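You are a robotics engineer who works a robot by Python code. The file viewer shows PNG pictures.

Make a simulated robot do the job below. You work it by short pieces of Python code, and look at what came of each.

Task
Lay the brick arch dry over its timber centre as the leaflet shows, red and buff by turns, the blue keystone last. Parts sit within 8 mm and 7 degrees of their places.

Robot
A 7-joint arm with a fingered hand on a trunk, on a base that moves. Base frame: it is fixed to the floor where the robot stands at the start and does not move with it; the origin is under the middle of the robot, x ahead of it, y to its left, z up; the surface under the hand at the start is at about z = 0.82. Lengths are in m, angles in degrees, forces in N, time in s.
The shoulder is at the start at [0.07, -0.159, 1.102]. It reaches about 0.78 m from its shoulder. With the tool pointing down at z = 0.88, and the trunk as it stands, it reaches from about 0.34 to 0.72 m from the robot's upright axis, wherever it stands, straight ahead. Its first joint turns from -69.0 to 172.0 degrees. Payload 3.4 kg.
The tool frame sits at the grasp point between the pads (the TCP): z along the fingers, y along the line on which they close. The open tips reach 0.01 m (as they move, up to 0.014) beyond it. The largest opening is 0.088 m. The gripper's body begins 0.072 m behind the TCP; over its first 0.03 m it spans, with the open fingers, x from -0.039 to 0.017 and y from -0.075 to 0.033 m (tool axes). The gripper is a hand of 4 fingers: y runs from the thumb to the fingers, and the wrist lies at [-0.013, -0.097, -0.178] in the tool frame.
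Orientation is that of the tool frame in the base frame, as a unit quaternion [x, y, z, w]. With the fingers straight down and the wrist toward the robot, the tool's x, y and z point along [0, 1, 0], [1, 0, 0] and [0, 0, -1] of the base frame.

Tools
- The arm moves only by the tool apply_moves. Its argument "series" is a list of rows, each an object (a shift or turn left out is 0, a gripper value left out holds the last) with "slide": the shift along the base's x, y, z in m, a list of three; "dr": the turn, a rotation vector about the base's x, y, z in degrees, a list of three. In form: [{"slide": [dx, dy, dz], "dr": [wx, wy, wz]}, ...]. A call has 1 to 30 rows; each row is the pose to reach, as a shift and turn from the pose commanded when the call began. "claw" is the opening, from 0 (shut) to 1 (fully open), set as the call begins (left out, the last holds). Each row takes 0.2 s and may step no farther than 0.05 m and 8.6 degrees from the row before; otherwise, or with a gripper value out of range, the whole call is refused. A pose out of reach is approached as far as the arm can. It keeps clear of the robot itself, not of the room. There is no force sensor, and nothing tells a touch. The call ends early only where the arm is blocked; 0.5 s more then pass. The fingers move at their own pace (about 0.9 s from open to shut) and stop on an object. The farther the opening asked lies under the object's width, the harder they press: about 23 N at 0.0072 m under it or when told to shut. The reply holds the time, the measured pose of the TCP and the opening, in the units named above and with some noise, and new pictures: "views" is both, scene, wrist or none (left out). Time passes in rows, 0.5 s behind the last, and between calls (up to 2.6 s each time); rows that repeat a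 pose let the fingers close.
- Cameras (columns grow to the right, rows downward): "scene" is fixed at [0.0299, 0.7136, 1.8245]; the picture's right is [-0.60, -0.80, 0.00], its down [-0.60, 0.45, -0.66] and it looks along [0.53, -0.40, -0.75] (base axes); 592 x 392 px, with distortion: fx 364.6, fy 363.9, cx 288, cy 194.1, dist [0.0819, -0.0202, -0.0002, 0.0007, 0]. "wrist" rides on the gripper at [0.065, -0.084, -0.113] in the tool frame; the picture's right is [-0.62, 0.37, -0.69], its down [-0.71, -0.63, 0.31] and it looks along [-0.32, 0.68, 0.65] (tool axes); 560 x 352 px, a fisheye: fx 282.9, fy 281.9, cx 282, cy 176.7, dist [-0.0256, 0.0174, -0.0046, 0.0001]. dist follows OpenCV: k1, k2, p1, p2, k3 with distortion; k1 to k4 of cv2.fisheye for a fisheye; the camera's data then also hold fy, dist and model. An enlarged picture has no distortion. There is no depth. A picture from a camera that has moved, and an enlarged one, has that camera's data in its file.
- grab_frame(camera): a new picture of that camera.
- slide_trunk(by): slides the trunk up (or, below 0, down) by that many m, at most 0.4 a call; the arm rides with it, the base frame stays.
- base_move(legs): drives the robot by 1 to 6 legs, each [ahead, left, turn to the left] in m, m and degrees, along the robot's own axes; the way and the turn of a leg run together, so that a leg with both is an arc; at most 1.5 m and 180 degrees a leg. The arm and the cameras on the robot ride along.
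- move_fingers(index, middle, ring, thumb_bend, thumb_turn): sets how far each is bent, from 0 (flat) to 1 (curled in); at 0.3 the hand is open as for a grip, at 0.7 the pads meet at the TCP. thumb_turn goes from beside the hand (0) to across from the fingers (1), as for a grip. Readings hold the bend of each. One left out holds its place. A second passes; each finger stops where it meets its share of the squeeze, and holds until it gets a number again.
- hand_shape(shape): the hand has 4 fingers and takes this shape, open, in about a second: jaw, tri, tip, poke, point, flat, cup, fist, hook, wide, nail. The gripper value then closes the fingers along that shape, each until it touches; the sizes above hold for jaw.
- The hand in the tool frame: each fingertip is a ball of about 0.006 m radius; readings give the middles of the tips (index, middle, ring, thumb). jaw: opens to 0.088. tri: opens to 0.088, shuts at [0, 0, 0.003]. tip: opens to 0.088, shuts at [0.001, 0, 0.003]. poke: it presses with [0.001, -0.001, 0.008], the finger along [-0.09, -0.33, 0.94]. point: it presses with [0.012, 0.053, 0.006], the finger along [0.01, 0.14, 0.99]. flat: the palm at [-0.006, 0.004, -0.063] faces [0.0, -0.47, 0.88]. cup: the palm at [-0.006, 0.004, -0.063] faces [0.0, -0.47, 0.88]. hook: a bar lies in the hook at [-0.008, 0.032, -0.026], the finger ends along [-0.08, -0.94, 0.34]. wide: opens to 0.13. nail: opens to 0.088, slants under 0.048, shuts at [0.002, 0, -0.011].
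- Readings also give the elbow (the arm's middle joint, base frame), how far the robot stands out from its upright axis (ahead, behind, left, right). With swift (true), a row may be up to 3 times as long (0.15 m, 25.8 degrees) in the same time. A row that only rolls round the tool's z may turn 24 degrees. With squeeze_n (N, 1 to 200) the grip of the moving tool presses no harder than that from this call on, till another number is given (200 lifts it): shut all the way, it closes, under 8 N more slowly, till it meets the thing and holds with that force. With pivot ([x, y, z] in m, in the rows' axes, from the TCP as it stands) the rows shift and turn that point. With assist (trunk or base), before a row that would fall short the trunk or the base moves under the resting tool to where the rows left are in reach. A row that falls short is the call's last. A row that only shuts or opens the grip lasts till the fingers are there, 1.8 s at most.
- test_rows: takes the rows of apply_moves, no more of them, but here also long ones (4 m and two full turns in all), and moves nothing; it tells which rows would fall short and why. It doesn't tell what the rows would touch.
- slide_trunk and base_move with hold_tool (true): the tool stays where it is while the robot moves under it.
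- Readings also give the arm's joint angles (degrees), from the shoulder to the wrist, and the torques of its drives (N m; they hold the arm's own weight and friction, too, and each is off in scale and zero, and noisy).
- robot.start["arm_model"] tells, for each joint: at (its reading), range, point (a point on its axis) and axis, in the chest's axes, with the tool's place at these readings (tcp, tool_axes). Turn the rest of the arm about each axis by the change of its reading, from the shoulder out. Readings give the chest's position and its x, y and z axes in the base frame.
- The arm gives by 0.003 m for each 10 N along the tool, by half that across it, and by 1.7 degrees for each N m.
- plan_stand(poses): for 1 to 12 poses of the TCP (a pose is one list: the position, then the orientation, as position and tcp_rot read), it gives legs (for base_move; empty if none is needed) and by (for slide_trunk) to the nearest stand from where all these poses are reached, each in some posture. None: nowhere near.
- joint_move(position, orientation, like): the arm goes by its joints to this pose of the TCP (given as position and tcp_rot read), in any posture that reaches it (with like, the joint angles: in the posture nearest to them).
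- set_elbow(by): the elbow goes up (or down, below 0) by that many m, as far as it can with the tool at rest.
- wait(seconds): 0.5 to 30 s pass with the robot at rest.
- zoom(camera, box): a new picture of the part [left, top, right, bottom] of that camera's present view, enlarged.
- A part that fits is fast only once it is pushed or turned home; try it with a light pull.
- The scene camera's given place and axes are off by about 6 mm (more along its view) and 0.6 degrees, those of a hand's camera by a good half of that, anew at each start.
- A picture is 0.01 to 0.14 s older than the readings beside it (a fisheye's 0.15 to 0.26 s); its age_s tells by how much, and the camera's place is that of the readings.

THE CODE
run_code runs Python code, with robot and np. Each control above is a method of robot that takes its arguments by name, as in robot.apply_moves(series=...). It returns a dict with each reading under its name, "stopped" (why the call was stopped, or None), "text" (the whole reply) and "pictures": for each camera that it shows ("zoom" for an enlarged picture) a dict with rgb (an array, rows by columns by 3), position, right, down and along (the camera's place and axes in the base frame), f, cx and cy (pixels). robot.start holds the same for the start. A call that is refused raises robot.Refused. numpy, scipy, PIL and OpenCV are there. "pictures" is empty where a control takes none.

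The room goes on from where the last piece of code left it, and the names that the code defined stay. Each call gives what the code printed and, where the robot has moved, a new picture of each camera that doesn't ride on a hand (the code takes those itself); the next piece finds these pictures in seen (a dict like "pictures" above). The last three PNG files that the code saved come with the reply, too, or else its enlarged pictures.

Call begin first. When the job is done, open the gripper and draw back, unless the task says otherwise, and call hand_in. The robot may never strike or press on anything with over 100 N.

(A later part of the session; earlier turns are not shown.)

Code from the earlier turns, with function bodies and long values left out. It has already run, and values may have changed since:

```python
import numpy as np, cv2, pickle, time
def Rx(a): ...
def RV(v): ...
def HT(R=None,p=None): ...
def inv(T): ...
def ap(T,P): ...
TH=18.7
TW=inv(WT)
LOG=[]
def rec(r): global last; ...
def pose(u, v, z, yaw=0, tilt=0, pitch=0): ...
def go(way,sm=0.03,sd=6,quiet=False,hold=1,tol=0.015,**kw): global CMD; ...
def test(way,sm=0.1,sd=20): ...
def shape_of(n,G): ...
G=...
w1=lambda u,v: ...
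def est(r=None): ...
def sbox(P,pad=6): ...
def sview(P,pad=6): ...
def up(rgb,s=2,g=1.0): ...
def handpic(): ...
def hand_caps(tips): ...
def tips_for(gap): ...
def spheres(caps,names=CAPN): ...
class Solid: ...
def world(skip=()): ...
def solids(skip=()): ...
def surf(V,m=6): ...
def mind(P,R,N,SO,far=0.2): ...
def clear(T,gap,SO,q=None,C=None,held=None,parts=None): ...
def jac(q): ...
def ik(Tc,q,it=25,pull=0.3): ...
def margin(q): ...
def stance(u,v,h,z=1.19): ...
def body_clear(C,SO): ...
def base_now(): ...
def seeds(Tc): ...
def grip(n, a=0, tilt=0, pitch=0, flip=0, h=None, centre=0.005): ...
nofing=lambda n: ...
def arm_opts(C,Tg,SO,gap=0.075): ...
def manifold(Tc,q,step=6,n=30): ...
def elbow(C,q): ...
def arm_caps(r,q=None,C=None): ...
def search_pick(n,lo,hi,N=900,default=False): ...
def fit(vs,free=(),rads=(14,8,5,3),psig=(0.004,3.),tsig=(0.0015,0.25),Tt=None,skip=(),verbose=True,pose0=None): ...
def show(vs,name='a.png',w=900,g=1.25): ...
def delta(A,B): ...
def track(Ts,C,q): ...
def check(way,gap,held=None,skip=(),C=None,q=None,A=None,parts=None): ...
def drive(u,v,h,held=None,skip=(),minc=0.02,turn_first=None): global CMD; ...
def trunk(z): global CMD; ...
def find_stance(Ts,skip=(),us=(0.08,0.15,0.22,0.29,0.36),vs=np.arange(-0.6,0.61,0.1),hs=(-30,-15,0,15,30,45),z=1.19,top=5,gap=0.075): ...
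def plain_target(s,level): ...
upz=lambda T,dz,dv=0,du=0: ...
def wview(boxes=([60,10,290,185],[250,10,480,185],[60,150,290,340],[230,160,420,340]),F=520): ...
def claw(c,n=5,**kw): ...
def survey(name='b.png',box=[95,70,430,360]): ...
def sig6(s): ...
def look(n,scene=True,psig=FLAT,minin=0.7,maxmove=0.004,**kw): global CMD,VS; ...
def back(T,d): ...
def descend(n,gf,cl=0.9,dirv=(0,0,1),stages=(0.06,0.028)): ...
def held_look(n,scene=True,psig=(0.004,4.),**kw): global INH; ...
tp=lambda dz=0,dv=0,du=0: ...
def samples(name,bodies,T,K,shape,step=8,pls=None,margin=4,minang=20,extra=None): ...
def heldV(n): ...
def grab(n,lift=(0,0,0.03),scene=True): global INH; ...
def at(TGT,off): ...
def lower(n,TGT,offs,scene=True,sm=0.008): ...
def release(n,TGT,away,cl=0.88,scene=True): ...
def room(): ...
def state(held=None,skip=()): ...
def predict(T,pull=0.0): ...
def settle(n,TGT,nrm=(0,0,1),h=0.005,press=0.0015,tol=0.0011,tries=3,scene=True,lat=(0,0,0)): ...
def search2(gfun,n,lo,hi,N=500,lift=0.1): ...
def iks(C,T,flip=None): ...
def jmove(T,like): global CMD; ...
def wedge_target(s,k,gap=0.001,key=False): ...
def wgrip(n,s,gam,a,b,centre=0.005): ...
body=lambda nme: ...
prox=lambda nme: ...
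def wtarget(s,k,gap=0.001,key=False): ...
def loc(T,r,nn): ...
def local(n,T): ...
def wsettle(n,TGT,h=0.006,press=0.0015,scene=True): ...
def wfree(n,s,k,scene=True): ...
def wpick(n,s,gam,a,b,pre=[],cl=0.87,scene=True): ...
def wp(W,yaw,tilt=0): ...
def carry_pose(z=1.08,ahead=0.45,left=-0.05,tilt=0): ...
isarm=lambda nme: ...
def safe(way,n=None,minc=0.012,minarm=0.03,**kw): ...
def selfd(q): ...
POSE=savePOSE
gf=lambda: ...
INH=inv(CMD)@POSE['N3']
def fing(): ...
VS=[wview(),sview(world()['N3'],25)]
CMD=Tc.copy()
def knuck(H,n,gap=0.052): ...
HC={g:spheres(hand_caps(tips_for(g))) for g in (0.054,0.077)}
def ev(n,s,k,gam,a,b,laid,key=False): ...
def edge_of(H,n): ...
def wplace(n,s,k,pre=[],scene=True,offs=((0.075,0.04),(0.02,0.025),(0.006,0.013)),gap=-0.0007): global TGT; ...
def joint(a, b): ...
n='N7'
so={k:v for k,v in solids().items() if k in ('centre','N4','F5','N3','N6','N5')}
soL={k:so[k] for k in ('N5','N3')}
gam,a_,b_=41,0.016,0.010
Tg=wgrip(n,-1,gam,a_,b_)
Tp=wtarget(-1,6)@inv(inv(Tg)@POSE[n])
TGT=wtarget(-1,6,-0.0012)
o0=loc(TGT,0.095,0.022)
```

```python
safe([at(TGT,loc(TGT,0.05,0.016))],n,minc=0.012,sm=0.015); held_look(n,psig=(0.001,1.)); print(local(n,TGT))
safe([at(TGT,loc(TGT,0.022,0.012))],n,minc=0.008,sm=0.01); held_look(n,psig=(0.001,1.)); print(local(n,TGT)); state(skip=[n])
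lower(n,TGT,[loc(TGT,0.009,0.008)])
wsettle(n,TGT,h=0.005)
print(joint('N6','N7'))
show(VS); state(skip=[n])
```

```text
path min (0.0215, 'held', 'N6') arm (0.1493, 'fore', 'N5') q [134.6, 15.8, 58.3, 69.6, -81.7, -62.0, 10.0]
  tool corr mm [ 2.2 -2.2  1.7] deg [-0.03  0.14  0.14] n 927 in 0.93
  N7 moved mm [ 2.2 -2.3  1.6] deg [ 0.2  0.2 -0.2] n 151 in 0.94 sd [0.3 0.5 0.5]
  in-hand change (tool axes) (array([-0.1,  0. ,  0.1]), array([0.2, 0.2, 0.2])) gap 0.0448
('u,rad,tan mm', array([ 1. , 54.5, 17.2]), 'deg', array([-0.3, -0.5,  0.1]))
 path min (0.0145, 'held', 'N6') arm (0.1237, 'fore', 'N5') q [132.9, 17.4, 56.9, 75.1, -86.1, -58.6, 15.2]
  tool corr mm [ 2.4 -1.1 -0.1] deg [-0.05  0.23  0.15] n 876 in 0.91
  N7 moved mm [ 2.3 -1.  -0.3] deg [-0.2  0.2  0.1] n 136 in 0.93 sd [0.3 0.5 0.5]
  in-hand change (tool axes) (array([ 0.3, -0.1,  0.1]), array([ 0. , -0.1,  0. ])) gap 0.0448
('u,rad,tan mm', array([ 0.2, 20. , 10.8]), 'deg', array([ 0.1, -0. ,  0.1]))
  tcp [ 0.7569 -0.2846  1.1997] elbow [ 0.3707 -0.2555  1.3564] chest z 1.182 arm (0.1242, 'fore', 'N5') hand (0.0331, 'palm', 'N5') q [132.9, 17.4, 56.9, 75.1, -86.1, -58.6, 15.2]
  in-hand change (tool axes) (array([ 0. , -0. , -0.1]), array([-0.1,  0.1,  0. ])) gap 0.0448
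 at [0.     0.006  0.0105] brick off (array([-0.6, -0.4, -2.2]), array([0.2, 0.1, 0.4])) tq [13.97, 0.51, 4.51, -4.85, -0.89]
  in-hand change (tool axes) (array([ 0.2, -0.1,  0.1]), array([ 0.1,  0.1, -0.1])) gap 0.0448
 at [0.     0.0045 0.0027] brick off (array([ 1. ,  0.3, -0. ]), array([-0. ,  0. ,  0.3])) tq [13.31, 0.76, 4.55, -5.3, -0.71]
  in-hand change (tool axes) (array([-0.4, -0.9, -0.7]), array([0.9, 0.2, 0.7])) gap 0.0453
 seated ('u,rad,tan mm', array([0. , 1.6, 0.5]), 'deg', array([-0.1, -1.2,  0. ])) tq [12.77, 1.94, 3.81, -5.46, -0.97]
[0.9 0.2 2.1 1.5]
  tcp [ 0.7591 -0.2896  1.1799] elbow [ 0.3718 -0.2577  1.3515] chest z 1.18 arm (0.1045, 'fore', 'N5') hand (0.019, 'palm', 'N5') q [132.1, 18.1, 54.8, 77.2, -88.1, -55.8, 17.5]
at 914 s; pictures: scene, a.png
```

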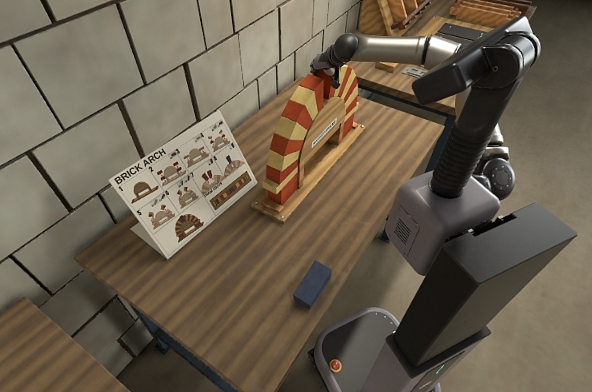

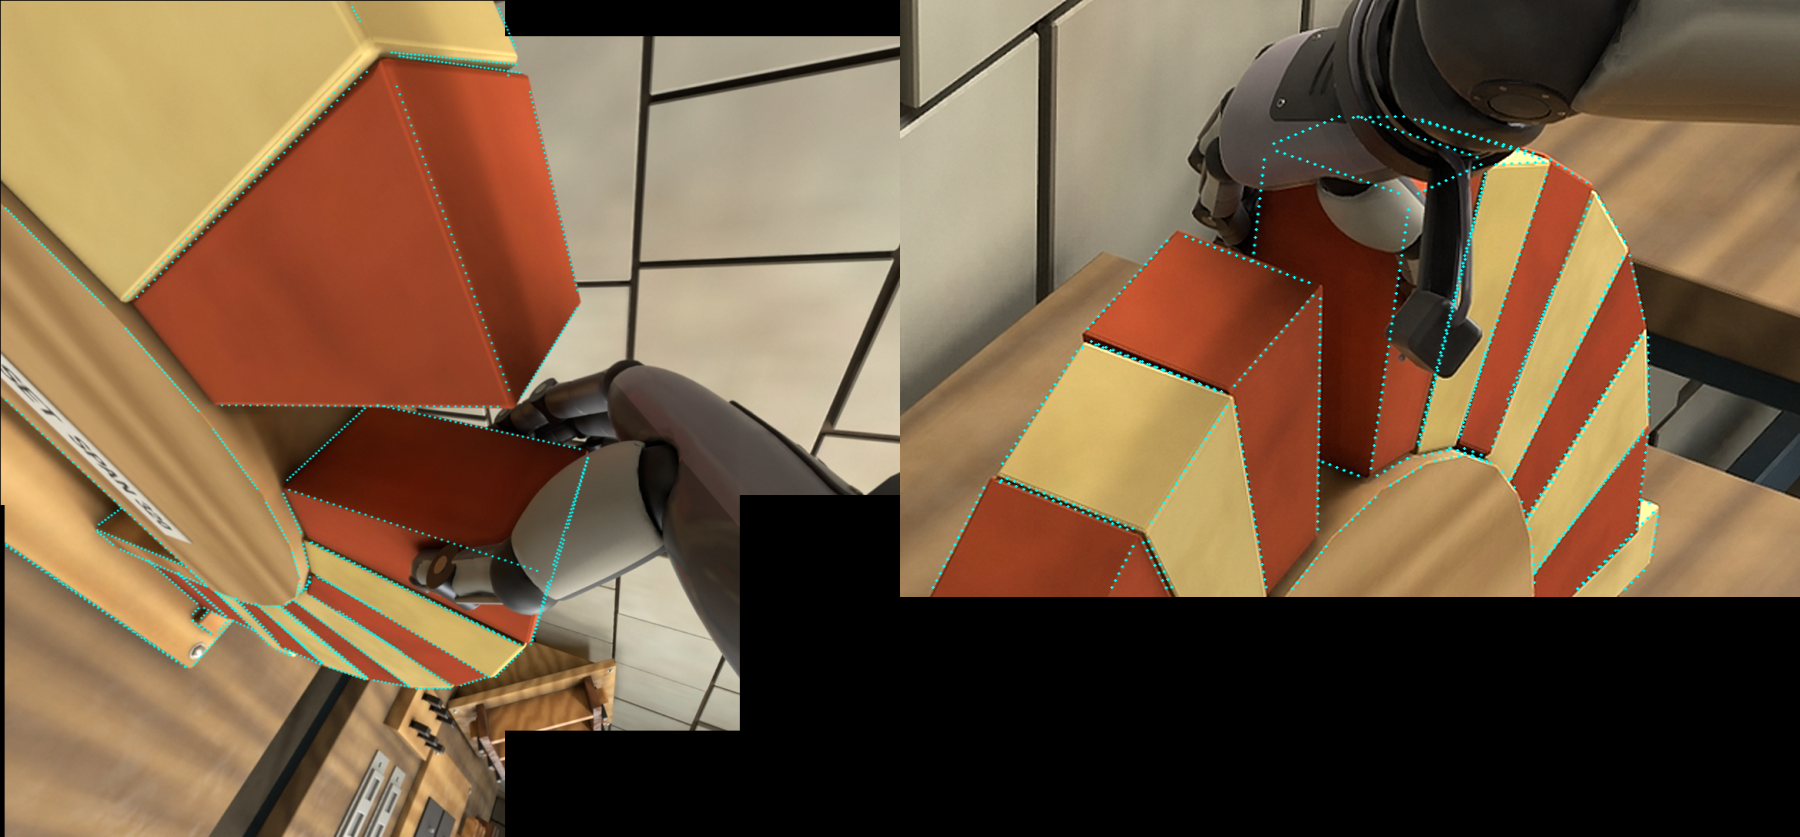

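```python
c=check([back(CMD,0.055)],0.077,skip=[n]); print(c)
assert c[0][0][0]>0.008
wfree(n,-1,6); print(joint('N6','N7')); show(VS); state()
def keygap(TK):
    # gap (mm) from key's corners to the two neighbours' upper bed planes
    out={}
    Vk=ap(TK,shape_of('N2',G)); Vw=shape_of('N5',G); top=Vw[Vw[:,2]>0][0]; nn=Rx(6)@np.array([0,0,1.])
    for a in ('N5','N7'):
        d=(ap(inv(POSE[a]),Vk)-top)@nn; out[a]=(np.sort(d)[:4]*1e3).round(1)
    return out
print(keygap(wedge_target(-1,7,-0.0012,True)))
```

```text
[((0.0213, 'iprox', 'N5'), 41, np.float64(0.0))]
  tool corr mm [ 1.4 -1.7 -1.7] deg [-0.11  0.19  0.19] n 866 in 0.94
  N7 moved mm [ 0.2 -0.1 -0.7] deg [-0.9 -0.2 -0.3] n 203 in 0.97 sd [0.3 0.5 0.5]
PLACED N7 ('u,rad,tan mm', array([-0.2, -0.2, -2.3]), 'deg', array([ 0.9, -1.5, -0.2]))
[-0.4  0.6  1.1  2.1]
  tcp [ 0.7587 -0.2629  1.2266] elbow [ 0.3742 -0.2399  1.3652] chest z 1.181 arm (0.1501, 'fore', 'N5') hand (0.0561, 'palm', 'N5') q [134.8, 14.7, 58.7, 72.6, -83.8, -61.7, 14.5]
{'N5': array([0.9, 1.8, 2.5, 3.5]), 'N7': array([1.2, 2.7, 3.1, 4.5])}
at 918 s; pictures: scene, a.png
```

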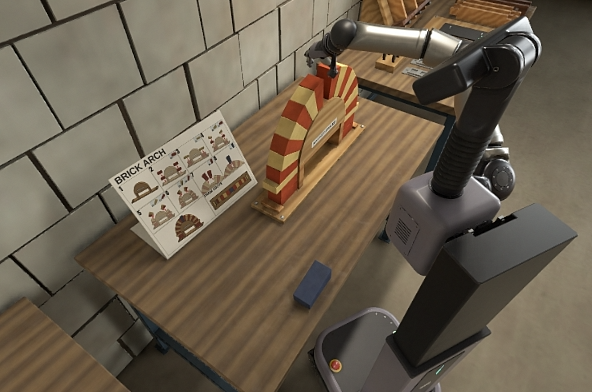

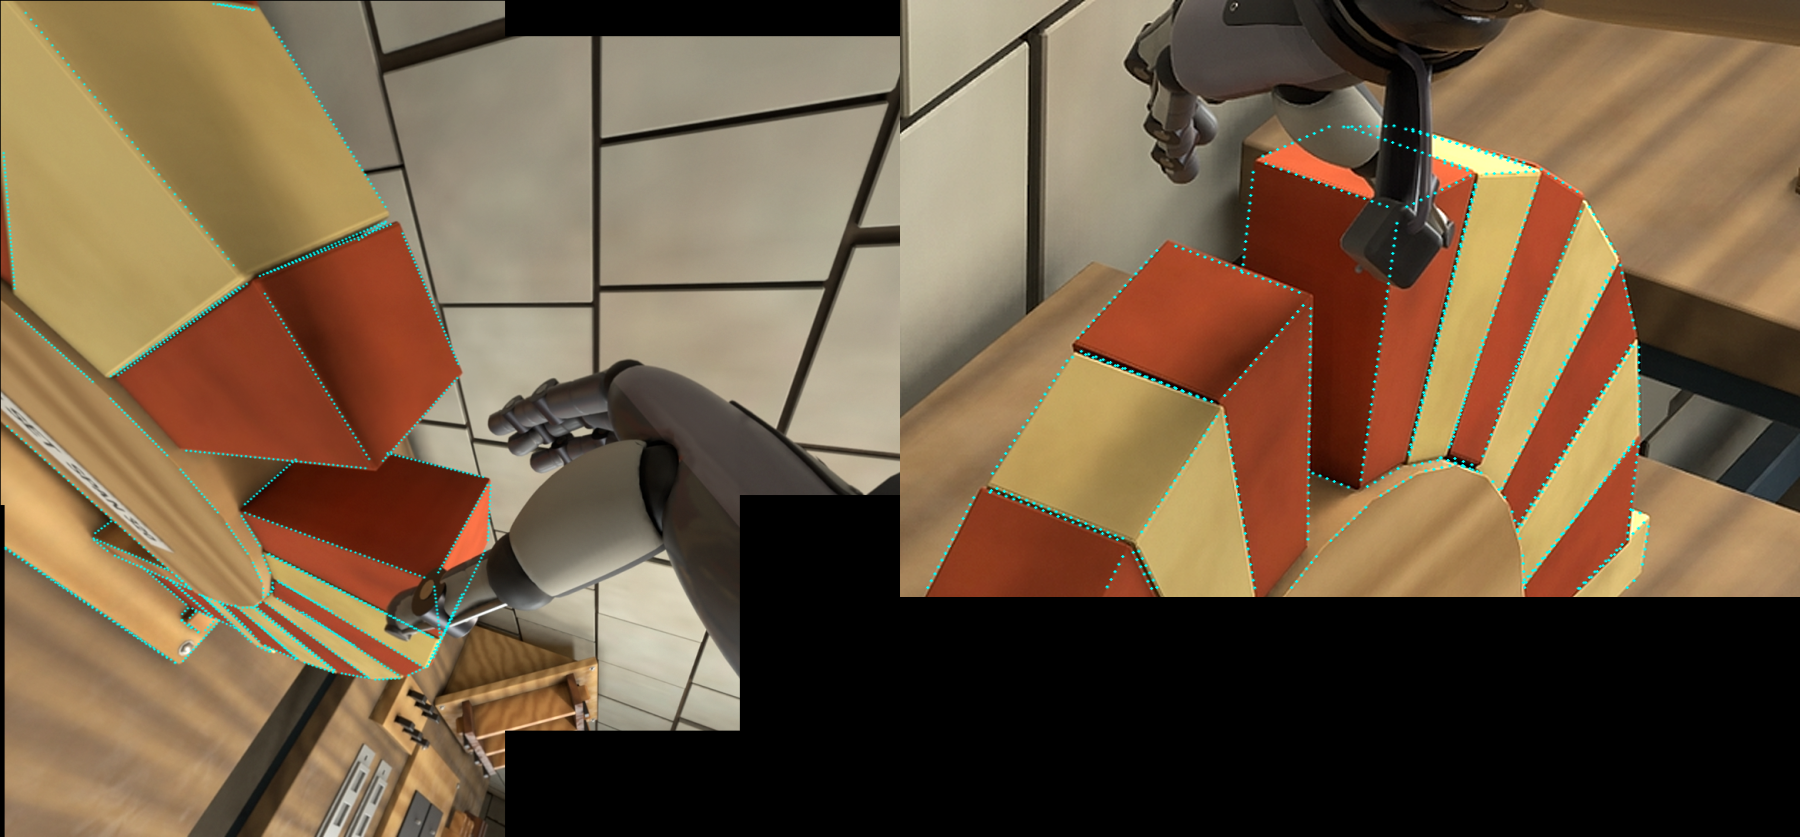

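```python
safe([upz(back(CMD,0.01),0.035),upz(back(CMD,0.01),0.035,0,-0.15),carry_pose(1.18,0.39,0.0)])
n='N2'
so={k:v for k,v in solids().items() if k in ('centre','N3','N6','N5','N7')}
def parts_clear(T,so,gap):
    P,R,N=HC[gap]; P=ap(T,P); out={}
    for k,s_ in so.items():
        d=s_.dist(P)-R
        for nm in set(N):
            v=d[N==nm].min()
            if v<0.014: out[(str(nm),k)]=round(float(v)*1e3,1)
    return out
for g_,a_,b_ in ((50,0.038,0.006),(55,0.034,0.006),(55,0.038,0.006),(60,0.036,0.004),(60,0.038,0.006),(65,0.036,0.003),(65,0.038,0.005),(70,0.036,0.004)):
    e=ev(n,-1,7,g_,a_,b_,so,True); H=inv(wgrip(n,-1,g_,a_,b_))@POSE[n]
    print(g_,a_,b_,e,edge_of(H,n)); print('     ',parts_clear(wedge_target(-1,7,-0.0012,True)@inv(H),so,0.054))
def pivot_T(ang,lift=0):
    V=ap(POSE[n],shape_of(n,G)); low=V[np.argsort(V[:,2])[:4]]; e=low[np.argsort(-low[:,1])[:2]]; p=e.mean(0)
    ax=POSE[n][:3,0]*np.sign(POSE[n][0,0])
    return HT(None,p+[0,0,lift])@HT(RV(-ax*ang),[0,0,0])@HT(None,-p)
print((pivot_T(84)@POSE[n]).round(3)); print(wedge_target(-1,7,0,True).round(3))
for g_,a_,b_ in ((55,0.038,0.006),(65,0.037,0.004)):
    Tg=wgrip(n,-1,g_,a_,b_); H=inv(Tg)@POSE[n]
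    print(g_)
    for r in find_stance([upz(Tg,0.12),Tg,pivot_T(30)@Tg,pivot_T(60)@Tg,pivot_T(84,0.03)@Tg],skip=[n],us=(0.0,0.04,0.08,0.12,0.16),vs=np.arange(0.2,0.71,0.07),hs=(-45,-30,-15,0),top=6): print(r)
    Tp=wedge_target(-1,7,0,True)@inv(H)
    for r in find_stance([upz(Tp,0.13,0,-0.12),upz(Tp,0.13),Tp],skip=[n],us=(0.16,0.2,0.24),vs=np.arange(-0.1,0.35,0.06),hs=(-30,-15,0),top=3): print(' place',r)
```

```text
path min (0.024, 'mtip', 'N7') arm (0.161, 'fore', 'N5') q [154.5, 32.5, 65.0, 124.4, -75.7, -70.2, 84.4]
50 0.038 0.006 {'kn': {'tprox': 3.0, 'iprox': 4.1, 'mprox': 5.3, 'rprox': 9.4}, 'edge': 12.8, 'place': (0.0062, 'idist', 'N5'), 'pick': 0.0118} [13.3 23.1 12.8 17.7]
      {('iprox', 'N5'): 11.9, ('idist', 'N5'): 5.9, ('tdist', 'N5'): 8.0, ('itip', 'N5'): 10.7, ('rtip', 'N7'): 13.8}
55 0.034 0.006 {'kn': {'tprox': 0.5, 'iprox': 2.8, 'mprox': 4.2, 'rprox': 7.2}, 'edge': 12.3, 'place': (0.0061, 'idist', 'N5'), 'pick': 0.0105} [12.3 25.2 17.5 16.9]
      {('iprox', 'N5'): 10.7, ('idist', 'N5'): 6.0, ('tdist', 'N5'): 7.4, ('itip', 'N5'): 9.6, ('rtip', 'N7'): 12.8}
55 0.038 0.006 {'kn': {'tprox': 4.1, 'iprox': 3.3, 'mprox': 5.7, 'rprox': 9.2}, 'edge': 12.7, 'place': (0.0065, 'idist', 'N5'), 'pick': 0.011} [12.7 23.5 14.1 17.3]
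      {('iprox', 'N5'): 13.3, ('idist', 'N5'): 6.4, ('tdist', 'N5'): 9.2, ('itip', 'N5'): 10.0, ('rtip', 'N7'): 13.1}
60 0.036 0.004 {'kn': {'tprox': 3.8, 'iprox': 2.6, 'mprox': 5.3, 'rprox': 7.8}, 'edge': 13.9, 'place': (0.0081, 'idist', 'N5'), 'pick': 0.008} [13.9 25.5 14.9 18.7]
      {('iprox', 'N5'): 13.5, ('idist', 'N5'): 7.8, ('tdist', 'N5'): 11.2, ('itip', 'N5'): 11.0, ('rtip', 'N7'): 10.5, ('rdist', 'N7'): 12.9}
60 0.038 0.006 {'kn': {'tprox': 5.7, 'iprox': 3.3, 'mprox': 6.1, 'rprox': 8.8}, 'edge': 12.1, 'place': (0.0069, 'idist', 'N5'), 'pick': 0.0102} [12.1 23.9 15.5 16.9]
      {('idist', 'N5'): 6.6, ('tdist', 'N5'): 10.2, ('itip', 'N5'): 9.3, ('rtip', 'N7'): 12.6}
65 0.036 0.003 {'kn': {'tprox': 5.6, 'iprox': 3.3, 'mprox': 5.5, 'rprox': 7.5}, 'edge': 13.2, 'place': (0.0093, 'idist', 'N5'), 'pick': 0.0065} [14.4 24.6 13.2 19.3]
      {('idist', 'N5'): 9.1, ('tdist', 'N5'): 13.2, ('itip', 'N5'): 11.3, ('rtip', 'N7'): 9.2, ('rdist', 'N7'): 11.0}
65 0.038 0.005 {'kn': {'tprox': 7.6, 'iprox': 4.1, 'mprox': 6.4, 'rprox': 8.4}, 'edge': 12.7, 'place': (0.008, 'idist', 'N5'), 'pick': 0.0087} [12.7 24.4 15.4 17.5]
      {('idist', 'N5'): 7.8, ('tdist', 'N5'): 12.0, ('itip', 'N5'): 9.7, ('rtip', 'N7'): 11.3, ('rdist', 'N7'): 13.2}
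70 0.036 0.004 {'kn': {'tprox': 7.2, 'iprox': 4.0, 'mprox': 5.7, 'rprox': 7.1}, 'edge': 13.0, 'place': (0.0089, 'idist', 'N5'), 'pick': 0.007} [13.  25.7 13.5 18. ]
      {('idist', 'N5'): 8.7, ('tdist', 'N5'): 13.3, ('itip', 'N5'): 9.8, ('rtip', 'N7'): 9.9, ('rdist', 'N7'): 11.2}
[[-1.    -0.     0.004  0.486]
 [ 0.004 -0.     1.     0.28 ]
 [-0.     1.     0.     0.881]
 [ 0.     0.     0.     1.   ]]
[[-1.    -0.     0.006  0.76 ]
 [ 0.006 -0.     1.    -0.254]
 [ 0.     1.     0.     1.178]
 [ 0.     0.     0.     1.   ]]
55
(29.4, (0.0, 0.41, -15), [[92, 61, 66, 91, -15, -29, -22], [73, 51, 68, 75, 4, -31, -49], [93, 52, 61, 102, -105, -20, 53], [97, 36, 65, 110, -132, -58, 76], [97, 17, 68, 105, -133, -86, 72]])
(28.1, (0.04, 0.48, -30), [[89, 45, 67, 77, -11, -42, -27], [74, 35, 66, 59, 0, -45, -46], [91, 42, 63, 93, -74, -22, 17], [96, 31, 66, 108, -130, -51, 65], [97, 13, 68, 108, -136, -80, 67]])
(27.8, (0.0, 0.48, -15), [[91, 61, 65, 78, -10, -42, -28], [73, 50, 66, 60, 7, -45, -49], [93, 58, 61, 94, -74, -21, 17], [97, 47, 64, 109, -131, -51, 65], [98, 29, 66, 109, -136, -80, 67]])
(26.1, (0.08, 0.48, -30), [[92, 54, 65, 87, -13, -40, -28], [77, 44, 63, 71, 2, -42, -50], [93, 49, 61, 102, -83, -20, 24], [98, 36, 64, 118, -134, -53, 70], [98, 17, 67, 118, -137, -84, 72]])
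(24.8, (0.04, 0.48, -15), [[93, 70, 63, 88, -13, -40, -28], [76, 58, 62, 72, 9, -42, -54], [94, 65, 60, 103, -84, -21, 24], [98, 53, 62, 119, -135, -54, 69], [99, 33, 65, 119, -138, -84, 72]])
(24.0, (0.04, 0.41, -30), [[90, 45, 68, 90, -17, -29, -20], [75, 36, 66, 74, 0, -31, -45], [92, 36, 63, 100, -104, -21, 51], [96, 20, 67, 109, -132, -57, 75], [96, 1, 70, 103, -132, -85, 72]])
 place (18.1, (0.24, 0.02, -30), [[133, 26, 96, 88, -94, -97, 21], [128, 3, 91, 50, -97, -87, 6], [118, 14, 87, 78, -107, -81, 26]])
 place (16.7, (0.24, -0.04, -30), [[136, 18, 96, 87, -91, -98, 28], [130, -4, 92, 49, -97, -90, 12], [119, 7, 88, 78, -106, -84, 31]])
 place (15.1, (0.2, 0.08, -15), [[132, 44, 93, 87, -101, -100, 13], [126, 21, 89, 49, -105, -88, 0], [116, 35, 85, 78, -111, -81, 18]])
65
(26.2, (0.0, 0.41, -30), [[83, 36, 72, 73, -3, -39, -28], [67, 25, 74, 50, 3, -47, -43], [86, 31, 66, 85, -59, -18, 11], [94, 20, 68, 98, -123, -44, 68], [96, 3, 71, 96, -129, -72, 69]])
(25.3, (0.04, 0.34, -15), [[83, 64, 71, 106, -3, -20, -32], [79, 49, 52, 88, -136, 31, 101], [91, 52, 59, 112, -134, -15, 87], [97, 33, 64, 119, -136, -56, 92], [98, 12, 69, 111, -128, -85, 86]])
(np.float64(24.7), (0.04, 0.41, -30), [[85, 44, 70, 85, -2, -35, -30], [68, 34, 72, 65, 5, -42, -47], [89, 38, 63, 96, -70, -15, 21], [96, 25, 66, 108, -129, -47, 75], [98, 7, 70, 107, -130, -76, 75]])
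(24.5, (0.08, 0.48, -30), [[87, 52, 66, 81, -1, -47, -34], [70, 40, 68, 61, 7, -53, -50], [89, 50, 62, 97, -48, -20, -7], [97, 41, 63, 116, -128, -42, 67], [100, 23, 67, 120, -135, -73, 73]])
(24.1, (0.0, 0.34, 0), [[89, 79, 63, 105, 7, -22, -40], [79, 63, 50, 87, -132, 35, 99], [92, 70, 57, 112, -129, -14, 81], [98, 51, 62, 120, -137, -56, 90], [99, 29, 67, 113, -129, -85, 85]])
(23.2, (0.04, 0.48, -15), [[89, 67, 63, 82, 2, -47, -36], [69, 54, 66, 62, 15, -53, -54], [91, 65, 60, 98, -46, -20, -9], [98, 57, 62, 117, -129, -43, 66], [100, 39, 65, 121, -135, -74, 73]])
 place (15.4, (0.24, 0.14, -15), [[133, 55, 95, 85, -94, -100, 7], [127, 33, 90, 52, -97, -89, -4], [118, 48, 85, 81, -101, -78, 11]])
 place (13.9, (0.24, 0.08, -15), [[134, 51, 95, 91, -92, -101, 17], [128, 31, 91, 60, -97, -91, 6], [118, 44, 86, 87, -103, -81, 21]])
 place (12.9, (0.24, 0.02, -15), [[136, 45, 94, 95, -89, -102, 26], [128, 26, 92, 64, -97, -93, 14], [119, 39, 87, 90, -103, -84, 30]])
at 923 s; pictures: scene
```

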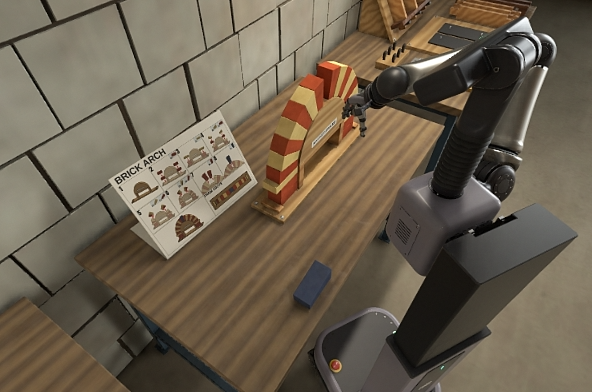

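```python
bs=[]
for r in LOG:
    x,y,h=r['robot x, y, heading']; p=ap(TW,[x,y,0]); b=(round(p[0],2),round(p[1],2),round(h-TH))
    if not bs or np.hypot(b[0]-bs[-1][0],b[1]-bs[-1][1])>0.03: bs.append(b)
print([tuple(float(x) for x in b) for b in bs])
gam,a_,b_=58,0.038,0.006
Tg=wgrip(n,-1,gam,a_,b_)
for st in ((0.04,0.48,-25),(0.06,0.45,-25),(0.04,0.42,-20),(0.08,0.55,-30),(0.1,0.6,-30)):
    C=stance(*st,1.19); q,e=iks(C,upz(Tg,0.12)); SO=solids([n])
    c=check([Tg]+[pivot_T(x,max(0,x-55)*0.001)@Tg for x in (15,30,45,60,84)],0.056,None,[n],C=C,q=q,A=upz(Tg,0.12))
    qs,_=track([Tg]+[pivot_T(x)@Tg for x in range(0,85,6)],C,q)
    print(st,body_clear(C,SO),min(x[0] for x in c),min(x[1] for x in c),'min|q6|',round(min(abs(x[5]) for x in qs)),'max dq5',round(abs(np.diff([x[4] for x in qs])).max()))
```

```text
[(-0.0, 0.0, -19.0), (0.15, -0.1, 29.0), (0.15, -0.42, 0.0), (0.14, 0.55, 0.0), (0.15, 0.01, 0.0), (0.3, -0.11, 8.0), (0.42, -0.11, 8.0), (0.15, -0.11, 0.0), (0.15, -0.42, 0.0), (0.15, 0.1, 11.0), (0.38, 0.1, 10.0), (0.22, 0.14, 6.0), (0.23, 0.19, 42.0), (0.15, -0.09, 42.0), (0.15, -0.42, 1.0), (0.15, -0.11, 42.0), (0.25, 0.19, 40.0), (0.16, 0.08, 40.0), (0.15, -0.41, 0.0), (0.15, 0.03, 29.0), (0.21, 0.1, 35.0), (0.15, -0.08, 31.0), (0.13, -0.45, 0.0), (0.14, -0.29, 5.0), (0.15, -0.01, 40.0), (0.13, -0.33, 5.0), (0.1, 0.15, -15.0), (0.17, -0.09, -15.0), (0.17, -0.36, 28.0), (0.17, -0.02, -6.0), (0.19, -0.28, 30.0), (0.18, 0.03, -14.0), (0.17, 0.08, -22.0), (0.22, 0.04, -26.0), (0.12, -0.45, 30.0), (0.18, -0.04, -14.0), (0.15, 0.0, -22.0), (0.23, 0.07, -30.0)]
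(0.04, 0.48, -25) (0.1209, 'base', 'legL') (0.0094, 'rtip', 'table') 8 min|q6| 3 max dq5 19
(0.06, 0.45, -25) (0.0895, 'base', 'legL') (0.0094, 'rtip', 'table') 19 min|q6| 3 max dq5 14
(0.04, 0.42, -20) (0.1156, 'base', 'legL') (0.0094, 'rtip', 'table') 26 min|q6| 1 max dq5 13
(0.08, 0.55, -30) (0.1018, 'base', 'legL') (0.0094, 'rtip', 'table') 8 min|q6| 1 max dq5 20
(0.1, 0.6, -30) (0.0741, 'base', 'legL2') (0.0094, 'rtip', 'table') 11 min|q6| 5 max dq5 20
at 923 s; pictures: none, as the robot has not moved
```

```python
SO=solids([n])
for z in (1.0,1.06,1.12):
  for st in ((0.0,0.45,-15),(0.04,0.48,-20),(0.04,0.42,-20),(0.0,0.38,-15),(0.06,0.52,-15),(0.0,0.3,0)):
    C=stance(*st,z); q,e=iks(C,upz(Tg,0.12))
    c=check([Tg]+[pivot_T(x,max(0,x-55)*0.001)@Tg for x in (15,30,45,60,84)],0.056,None,[n],C=C,q=q,A=upz(Tg,0.12),parts=isarm)
    qs,w=track([Tg]+[pivot_T(x)@Tg for x in range(0,85,6)],C,q)
    print(z,st,body_clear(C,SO),min(x[0] for x in c),min(x[1] for x in c),'min|q6|',round(min(abs(x[5]) for x in qs)),'dq5',round(abs(np.diff([x[4] for x in qs])).max()),round(w,4),qs[0].round(0),qs[-1].round(0))
```

```text
1.0 (0.0, 0.45, -15) (0.1805, 'base', 'legL') (0.087, 'fore', 'table') 27 min|q6| 38 dq5 10 0.0 [ 93.  65.  75.  88. -22. -41. -10.] [ 116.   28.   77.  108. -112.  -86.   58.]
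1.0 (0.04, 0.48, -20) (0.1371, 'base', 'legL') (0.087, 'fore', 'table') 28 min|q6| 41 dq5 10 0.0 [ 94.  65.  74.  88. -21. -45. -13.] [ 117.   31.   77.  116. -112.  -85.   58.]
1.0 (0.04, 0.42, -20) (0.1156, 'base', 'legL') (0.087, 'fore', 'table') 26 min|q6| 32 dq5 10 0.0 [ 94.  65.  75.  99. -27. -34.  -5.] [ 118.   20.   79.  112. -109.  -88.   64.]
1.0 (0.0, 0.38, -15) (0.1631, 'base', 'legL') (0.087, 'fore', 'table') 25 min|q6| 28 dq5 10 0.0 [ 93.  63.  76.  99. -31. -29.   1.] [ 117.   15.   78.  103. -109.  -89.   64.]
1.0 (0.06, 0.52, -15) (0.1255, 'base', 'legL2') (0.087, 'fore', 'table') 21 min|q6| 49 dq5 10 0.0 [ 96.  77.  72.  87. -20. -52. -17.] [ 116.   48.   79.  125. -115.  -88.   53.]
1.0 (0.0, 0.3, 0) (0.2, '', '') (0.087, 'fore', 'table') 17 min|q6| 18 dq5 18 0.0 [ 97.  81.  71. 117. -56. -18.  27.] [ 117.   19.   77.  105. -107.  -97.   73.]
1.06 (0.0, 0.45, -15) (0.1805, 'base', 'legL') (0.087, 'fore', 'table') 31 min|q6| 29 dq5 13 0.0 [ 87.  62.  73.  84. -14. -39. -23.] [ 112.   27.   71.  111. -119.  -82.   64.]
1.06 (0.04, 0.48, -20) (0.1371, 'base', 'legL') (0.087, 'fore', 'table') 26 min|q6| 32 dq5 13 0.0 [ 87.  62.  71.  84. -14. -43. -25.] [ 113.   30.   72.  118. -120.  -82.   64.]
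1.06 (0.04, 0.42, -20) (0.1156, 'base', 'legL') (0.087, 'fore', 'table') 25 min|q6| 22 dq5 13 0.0 [ 86.  62.  73.  95. -19. -32. -18.] [ 114.   18.   72.  115. -116.  -84.   71.]
1.06 (0.0, 0.38, -15) (0.1631, 'base', 'legL') (0.087, 'fore', 'table') 30 min|q6| 14 dq5 11 0.0 [ 85.  61.  75.  95. -23. -26. -13.] [ 115.   13.   70.  105. -113.  -83.   71.]
1.06 (0.06, 0.52, -15) (0.1255, 'base', 'legL2') (0.087, 'fore', 'table') 17 min|q6| 41 dq5 12 0.0 [ 90.  73.  68.  83. -12. -49. -29.] [ 111.   47.   73.  127. -124.  -85.   60.]
1.06 (0.0, 0.3, 0) (0.2, '', '') (0.087, 'fore', 'table') 19 min|q6| 10 dq5 27 0.0 [ 85.  78.  73. 113. -38. -12.   3.] [ 110.   19.   73.  107. -114.  -95.   78.]
1.12 (0.0, 0.45, -15) (0.1805, 'base', 'legL') (0.087, 'fore', 'table') 0 min|q6| 1 dq5 10 0.0904 [ 79.  58.  71.  77.  -5. -39. -36.] [152. -23.   6. 112.  -1.   1.  17.]
1.12 (0.04, 0.48, -20) (0.1371, 'base', 'legL') (0.087, 'fore', 'table') 0 min|q6| 3 dq5 19 0.0723 [ 80.  58.  69.  78.  -5. -42. -37.] [157. -23.  13. 119.  23.   7. -13.]
1.12 (0.04, 0.42, -20) (0.1156, 'base', 'legL') (0.087, 'fore', 'table') 0 min|q6| 0 dq5 12 0.1244 [ 79.  58.  72.  89. -10. -31. -33.] [166. -23.  21. 117.  34.   0. -14.]
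1.12 (0.0, 0.38, -15) (0.1631, 'base', 'legL') (0.087, 'fore', 'table') 0 min|q6| 0 dq5 13 0.131 [ 76.  57.  76.  89. -12. -26. -29.] [159. -23.  14. 108.  -7.  -6.  30.]
1.12 (0.06, 0.52, -15) (0.1255, 'base', 'legL2') (0.087, 'fore', 'table') 16 min|q6| 31 dq5 17 0.0 [ 83.  68.  65.  76.  -2. -49. -42.] [ 105.   46.   66.  127. -134.  -81.   66.]
1.12 (0.0, 0.3, 0) (0.2, '', '') (0.087, 'fore', 'table') 0 min|q6| 2 dq5 31 0.1141 [ 61.  74.  90. 107. -22. -11. -20.] [156. -23.  11. 109. -15. -14.  48.]
at 923 s; pictures: none, as the robot has not moved
```

```python
drive(0.04,0.47,-20)
safe([carry_pose(1.22,0.44,-0.06)])
trunk(1.0); state()
gf=lambda: wgrip(n,-1,gam,a_,b_)
pre=[pose(0.49,0.20,1.03,0,25)]
tx=test(pre+[upz(gf(),0.12),upz(gf(),-0.005)]+[pivot_T(x,max(0,x-55)*0.001)@gf() for x in (15,30,45,60,84)])['text']; print(tx)
assert tx.startswith('every')
safe(pre+[upz(gf(),0.12),upz(gf(),0.075)])
print(check([gf()],0.077,skip=[n]))
go(upz(gf(),0.07),claw=0.87,quiet=True)
Tc=look(n); show(VS); state()
```

```text
base [  0.0439   0.482  -20.3   ] sweep (0.0251, 'base', 'legL')
 path min (0.2, '', '') arm (0.2, '', '') q [153.7, 38.7, 61.4, 114.0, -75.1, -72.1, 67.9]
  tcp [0.4378 0.2745 1.0393] elbow [0.1116 0.1165 1.2026] chest z 1.001 arm (0.2, '', '') hand (0.2, '', '') q [152.7, 39.0, 62.5, 114.0, -75.8, -72.8, 68.2]
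every row is in reach
fingertips at the last pose, as now bent (base frame): [[0.408, 0.448, 0.939], [0.413, 0.437, 0.946], [0.416, 0.426, 0.955], [0.324, 0.416, 0.943]]
 path min (0.0327, 'rtip', 'N2') arm (0.1607, 'fore', 'table') q [106.1, 66.3, 72.2, 91.2, -25.0, -48.4, -1.2]
[((0.0105, 'rtip', 'table'), 53, np.float64(0.0))]
  tool corr mm [0.1 0.6 3.9] deg [ 0.21 -0.28 -0.08] n 313 in 0.86
  N2 moved mm [ 0.1  0.2 -0. ] deg [-0.  0. -0.] n 205 in 0.93 sd [0.1 0.2 0.1]
  tcp [0.4858 0.1725 0.9255] elbow [0.0947 0.0274 1.0263] chest z 0.998 arm (0.1553, 'fore', 'table') hand (0.0682, 'palm', 'N2') q [105.5, 66.4, 72.1, 91.3, -24.8, -48.1, -1.9]
at 936 s; pictures: scene, a.png
```

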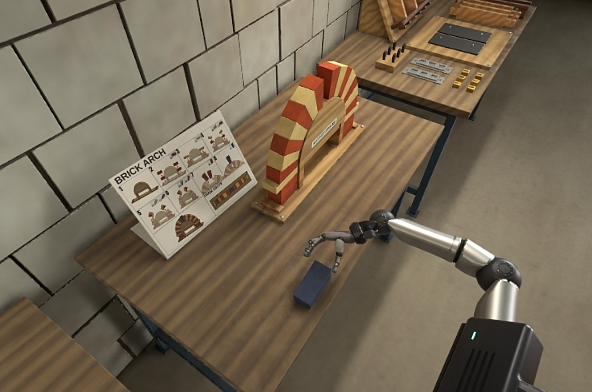

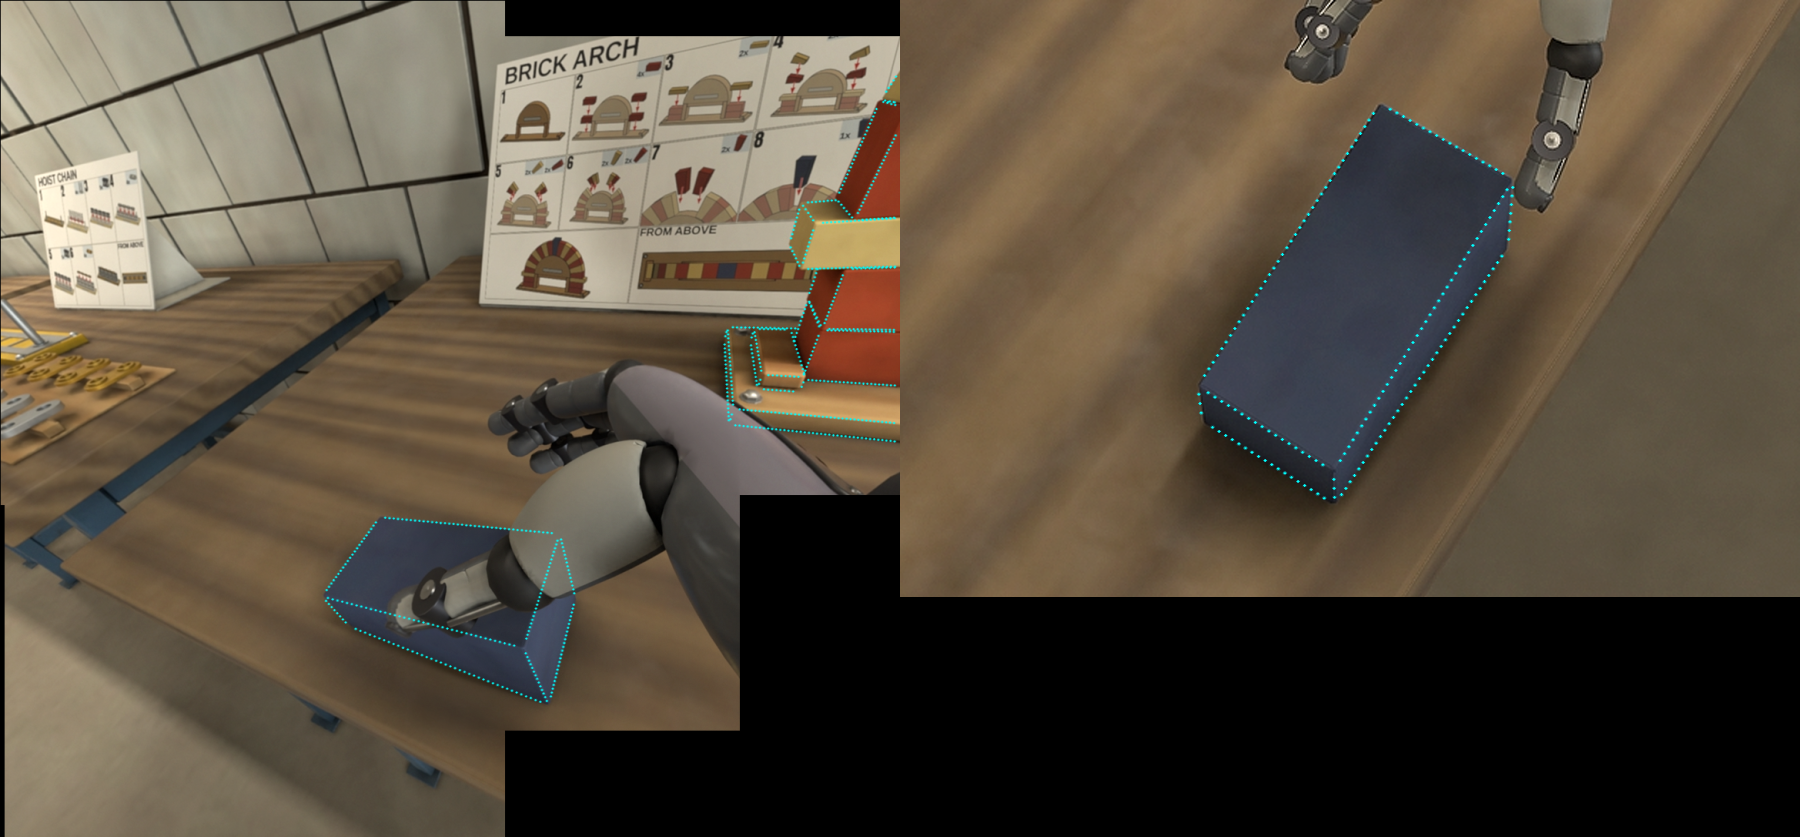

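```python
descend(n,gf,0.87,dirv=(0,-0.45,0.9),stages=(0.06,0.034))
INH=inv(CMD)@POSE[n]; claw(0,6); fing()
held_look(n,psig=(0.002,1.5)); print(knuck(INH,n),edge_of(INH,n))
show(VS)
```

```text
tool corr mm [0.5 1.  4.1] deg [ 0.38 -0.    0.11] n 406 in 0.88
  N2 moved mm [ 0.  -0.1 -0. ] deg [-0.  0. -0.] n 215 in 0.96 sd [0.1 0.2 0.1]
 stage 0.06 off (array([ 0.4, -0.4,  0.2]), array([ 0.2, -0.1,  0.4]))
  tool corr mm [ 0.1 -1.2  3.3] deg [ 0.21 -0.2   0.04] n 330 in 0.87
  N2 moved mm [-0.  0. -0.] deg [ 0.   0.  -0.1] n 216 in 1.00 sd [0.1 0.2 0.1]
 stage 0.034 off (array([-0.2, -1.9, -0.3]), array([-0.1,  0.2,  0.3]))
  tool corr mm [-0.3 -0.7  2.6] deg [ 0.18 -0.1  -0.06] n 241 in 0.86
  N2 moved mm [-0.  0. -0.] deg [ 0.  0. -0.] n 205 in 1.00 sd [0.2 0.2 0.1]
 at grip, off (array([ 1. , -0. , -1.5]), array([-0.1,  0.2, -0.1]))
941.7 0.0459 [0.47, 0.47, 0.47, 0.52, 1.0] [0.0307, 0.0316, 0.0326, -0.0308] [0.0028, 0.0033, -0.0001, 0.0029] [8.78, -0.92, 5.63, -0.59, 0.61, 0.22, -0.04]
  tool corr mm [-0.1  0.2  1.7] deg [ 0.2  -0.03  0.08] n 239 in 0.87
  N2 moved mm [0.1 0.1 2.7] deg [ 0.2  0.1 -0. ] n 187 in 1.00 sd [0.3 0.4 0.9]
  in-hand change (tool axes) (array([ 0.6,  0.2, -0.6]), array([-0. ,  0. ,  0.2])) gap 0.0459
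{'tprox': np.float64(4.1), 'iprox': np.float64(3.3), 'mprox': np.float64(6.1), 'rprox': np.float64(9.0), 'palm': np.float64(27.1), 'tdist': np.float64(-2.9)} [14.6 24.1 15.1 19.3]
at 942 s; pictures: scene, a.png
```

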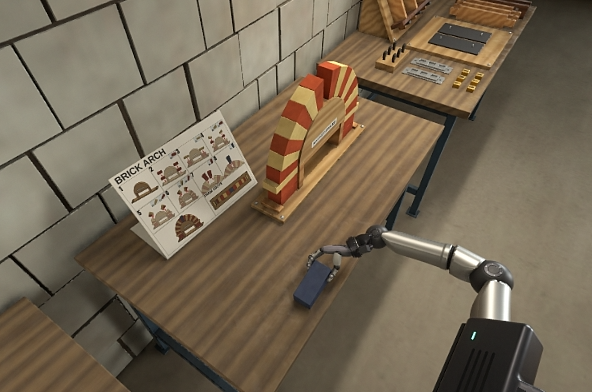

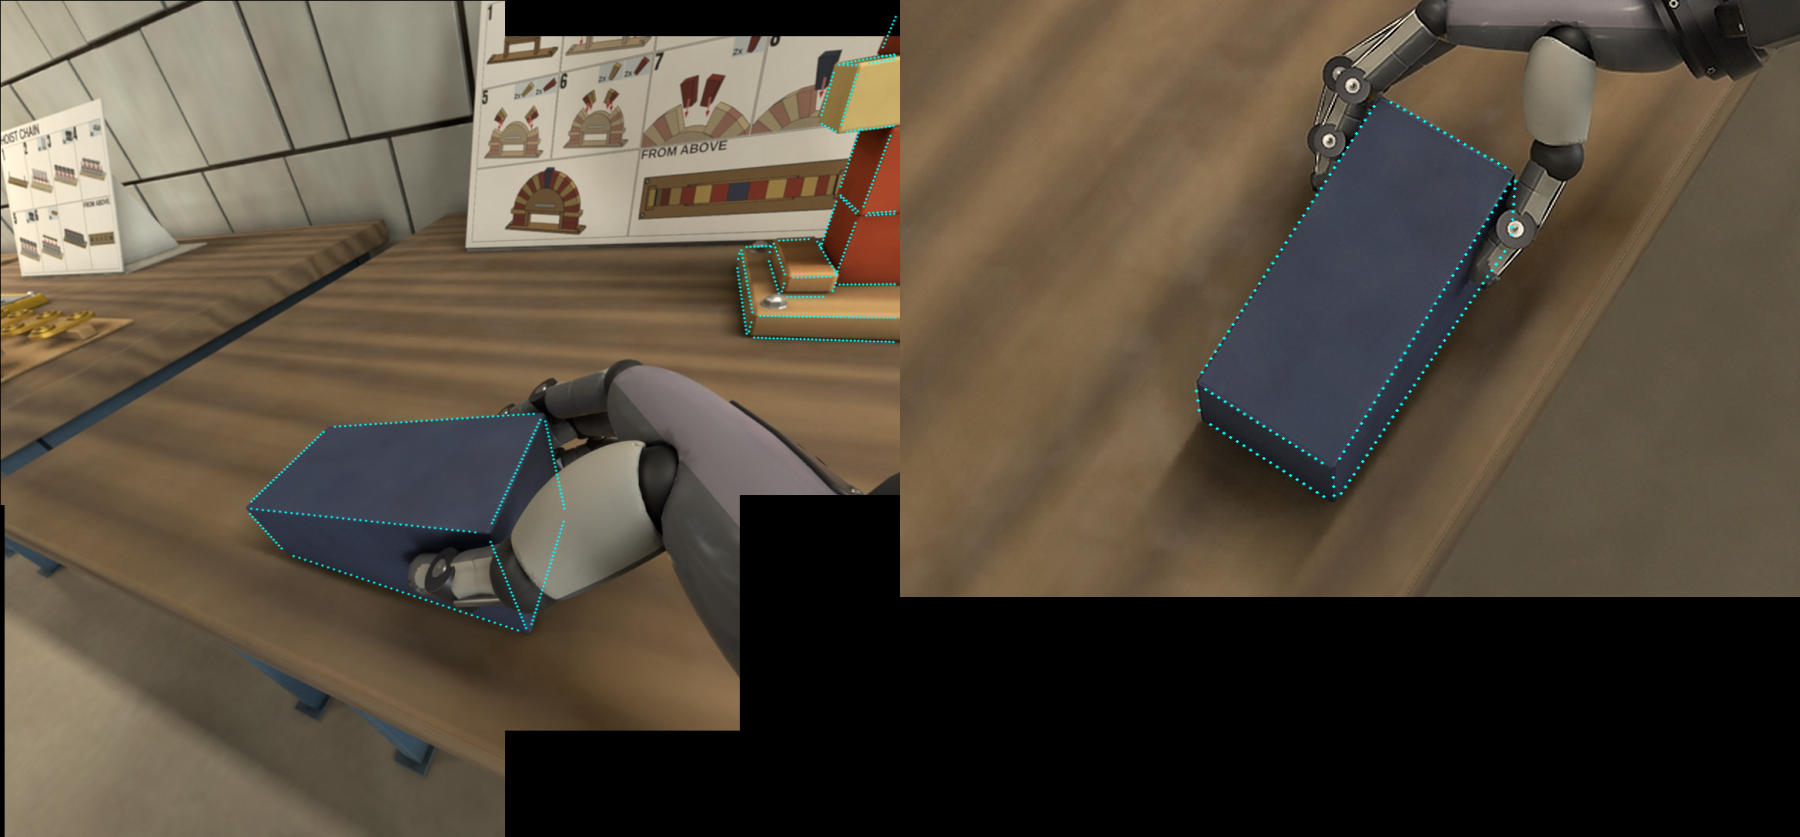

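```python
T0=CMD.copy(); PV={x:pivot_T(x,l)@T0 for x,l in [(x,0.0008+0.002*x/55) for x in range(3,58,3)]+[(x,0.003+(x-57)*0.0012) for x in range(60,85,3)]}
def lowz(): return round(float(ap(POSE[n],shape_of(n,G))[:,2].min()-G['zt'])*1e3,1)
prevT=T0
for lo,hi in ((0,18),(18,39),(39,57),(57,84)):
    xs=[x for x in PV if lo<x<=hi]
    base_=CMD.copy()
    D=HT(None,base_[:3,3]-prevT[:3,3])
    go([D@PV[x] for x in xs],sm=0.006,sd=1.6,quiet=True,tol=0.008); prevT=PV[xs[-1]]
    held_look(n,psig=(0.002,3.)); print(hi,'low edge mm',lowz(),'tq',last['joint torques'],'q',last['joint angles'])
show(VS); fing(); print(knuck(INH,n),edge_of(INH,n))
```

```text
tool corr mm [-0.6  0.6 -0.7] deg [ 0.35  0.18 -0.04] n 248 in 0.87
  N2 moved mm [-0.2  0.3 -0.6] deg [ 0.3  0.8 -0.6] n 160 in 0.95 sd [0.3 0.4 1. ]
  in-hand change (tool axes) (array([-0.4,  0.4, -0.2]), array([ 0.1, -0.1,  0.9])) gap 0.0445
18 low edge mm -1.5 tq [10.64, -2.79, 7.0, -0.84, 0.67, 0.8, 0.06] q [113.3, 64.9, 63.3, 100.7, -47.0, -39.1, 8.6]
  tool corr mm [-0.   0.9 -1.1] deg [ 0.33 -0.05 -0.08] n 140 in 0.89
  N2 moved mm [ 0.1  0.9 -1.3] deg [ 0.4 -0.   0.2] n 167 in 0.99 sd [0.4 0.5 1.2]
  in-hand change (tool axes) (array([-0.3,  0. ,  0.2]), array([ 0.1,  0.1, -0.2])) gap 0.0445
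39 low edge mm -2.4 tq [10.86, -3.12, 6.68, -2.73, 0.0, 0.99, 0.07] q [131.1, 55.9, 53.6, 109.6, -72.2, -42.1, 32.7]
  tool corr mm [-0.   1.4 -0.4] deg [ 0.08  0.04 -0.  ] n 38 in 0.95
  N2 moved mm [-0.1  0.1 -1. ] deg [-1.8 -0.2  0.4] n 152 in 1.00 sd [0.4 0.6 1.4]
  in-hand change (tool axes) (array([-1.4, -0. ,  0.5]), array([-0.2, -1.9, -0.4])) gap 0.0441
57 low edge mm 0.0 tq [11.47, -1.15, 6.39, -3.95, -0.36, 0.66, 0.05] q [137.7, 44.2, 52.4, 114.9, -87.9, -48.8, 49.4]
  tool corr mm [ 0.9  1.5 -0.3] deg [0.05 0.07 0.12] n 196 in 0.88
  N2 moved mm [ 1.1  3.9 -1.1] deg [2.6 0.2 0.2] n 101 in 0.96 sd [1.1 1.1 1.8]
  in-hand change (tool axes) (array([ 2.5,  0.3, -0.3]), array([ 0.1,  2.6, -0.2])) gap 0.0445
84 low edge mm 32.9 tq [10.07, 1.21, 4.26, -4.85, -1.07, -0.14, -0.08] q [145.5, 21.1, 54.6, 114.2, -92.1, -64.7, 58.1]
956.0 0.0445 [0.47, 0.47, 0.47, 0.55, 1.0] [0.031, 0.0318, 0.0327, -0.0308] [0.0034, 0.0033, -0.0004, 0.0021] [10.07, 1.21, 4.26, -4.85, -1.07, -0.14, -0.08]
{'tprox': np.float64(4.4), 'iprox': np.float64(2.6), 'mprox': np.float64(5.6), 'rprox': np.float64(8.7), 'palm': np.float64(27.3), 'tdist': np.float64(-2.2)} [14.6 23.7 14.7 19.3]
at 956 s; pictures: scene, a.png
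```

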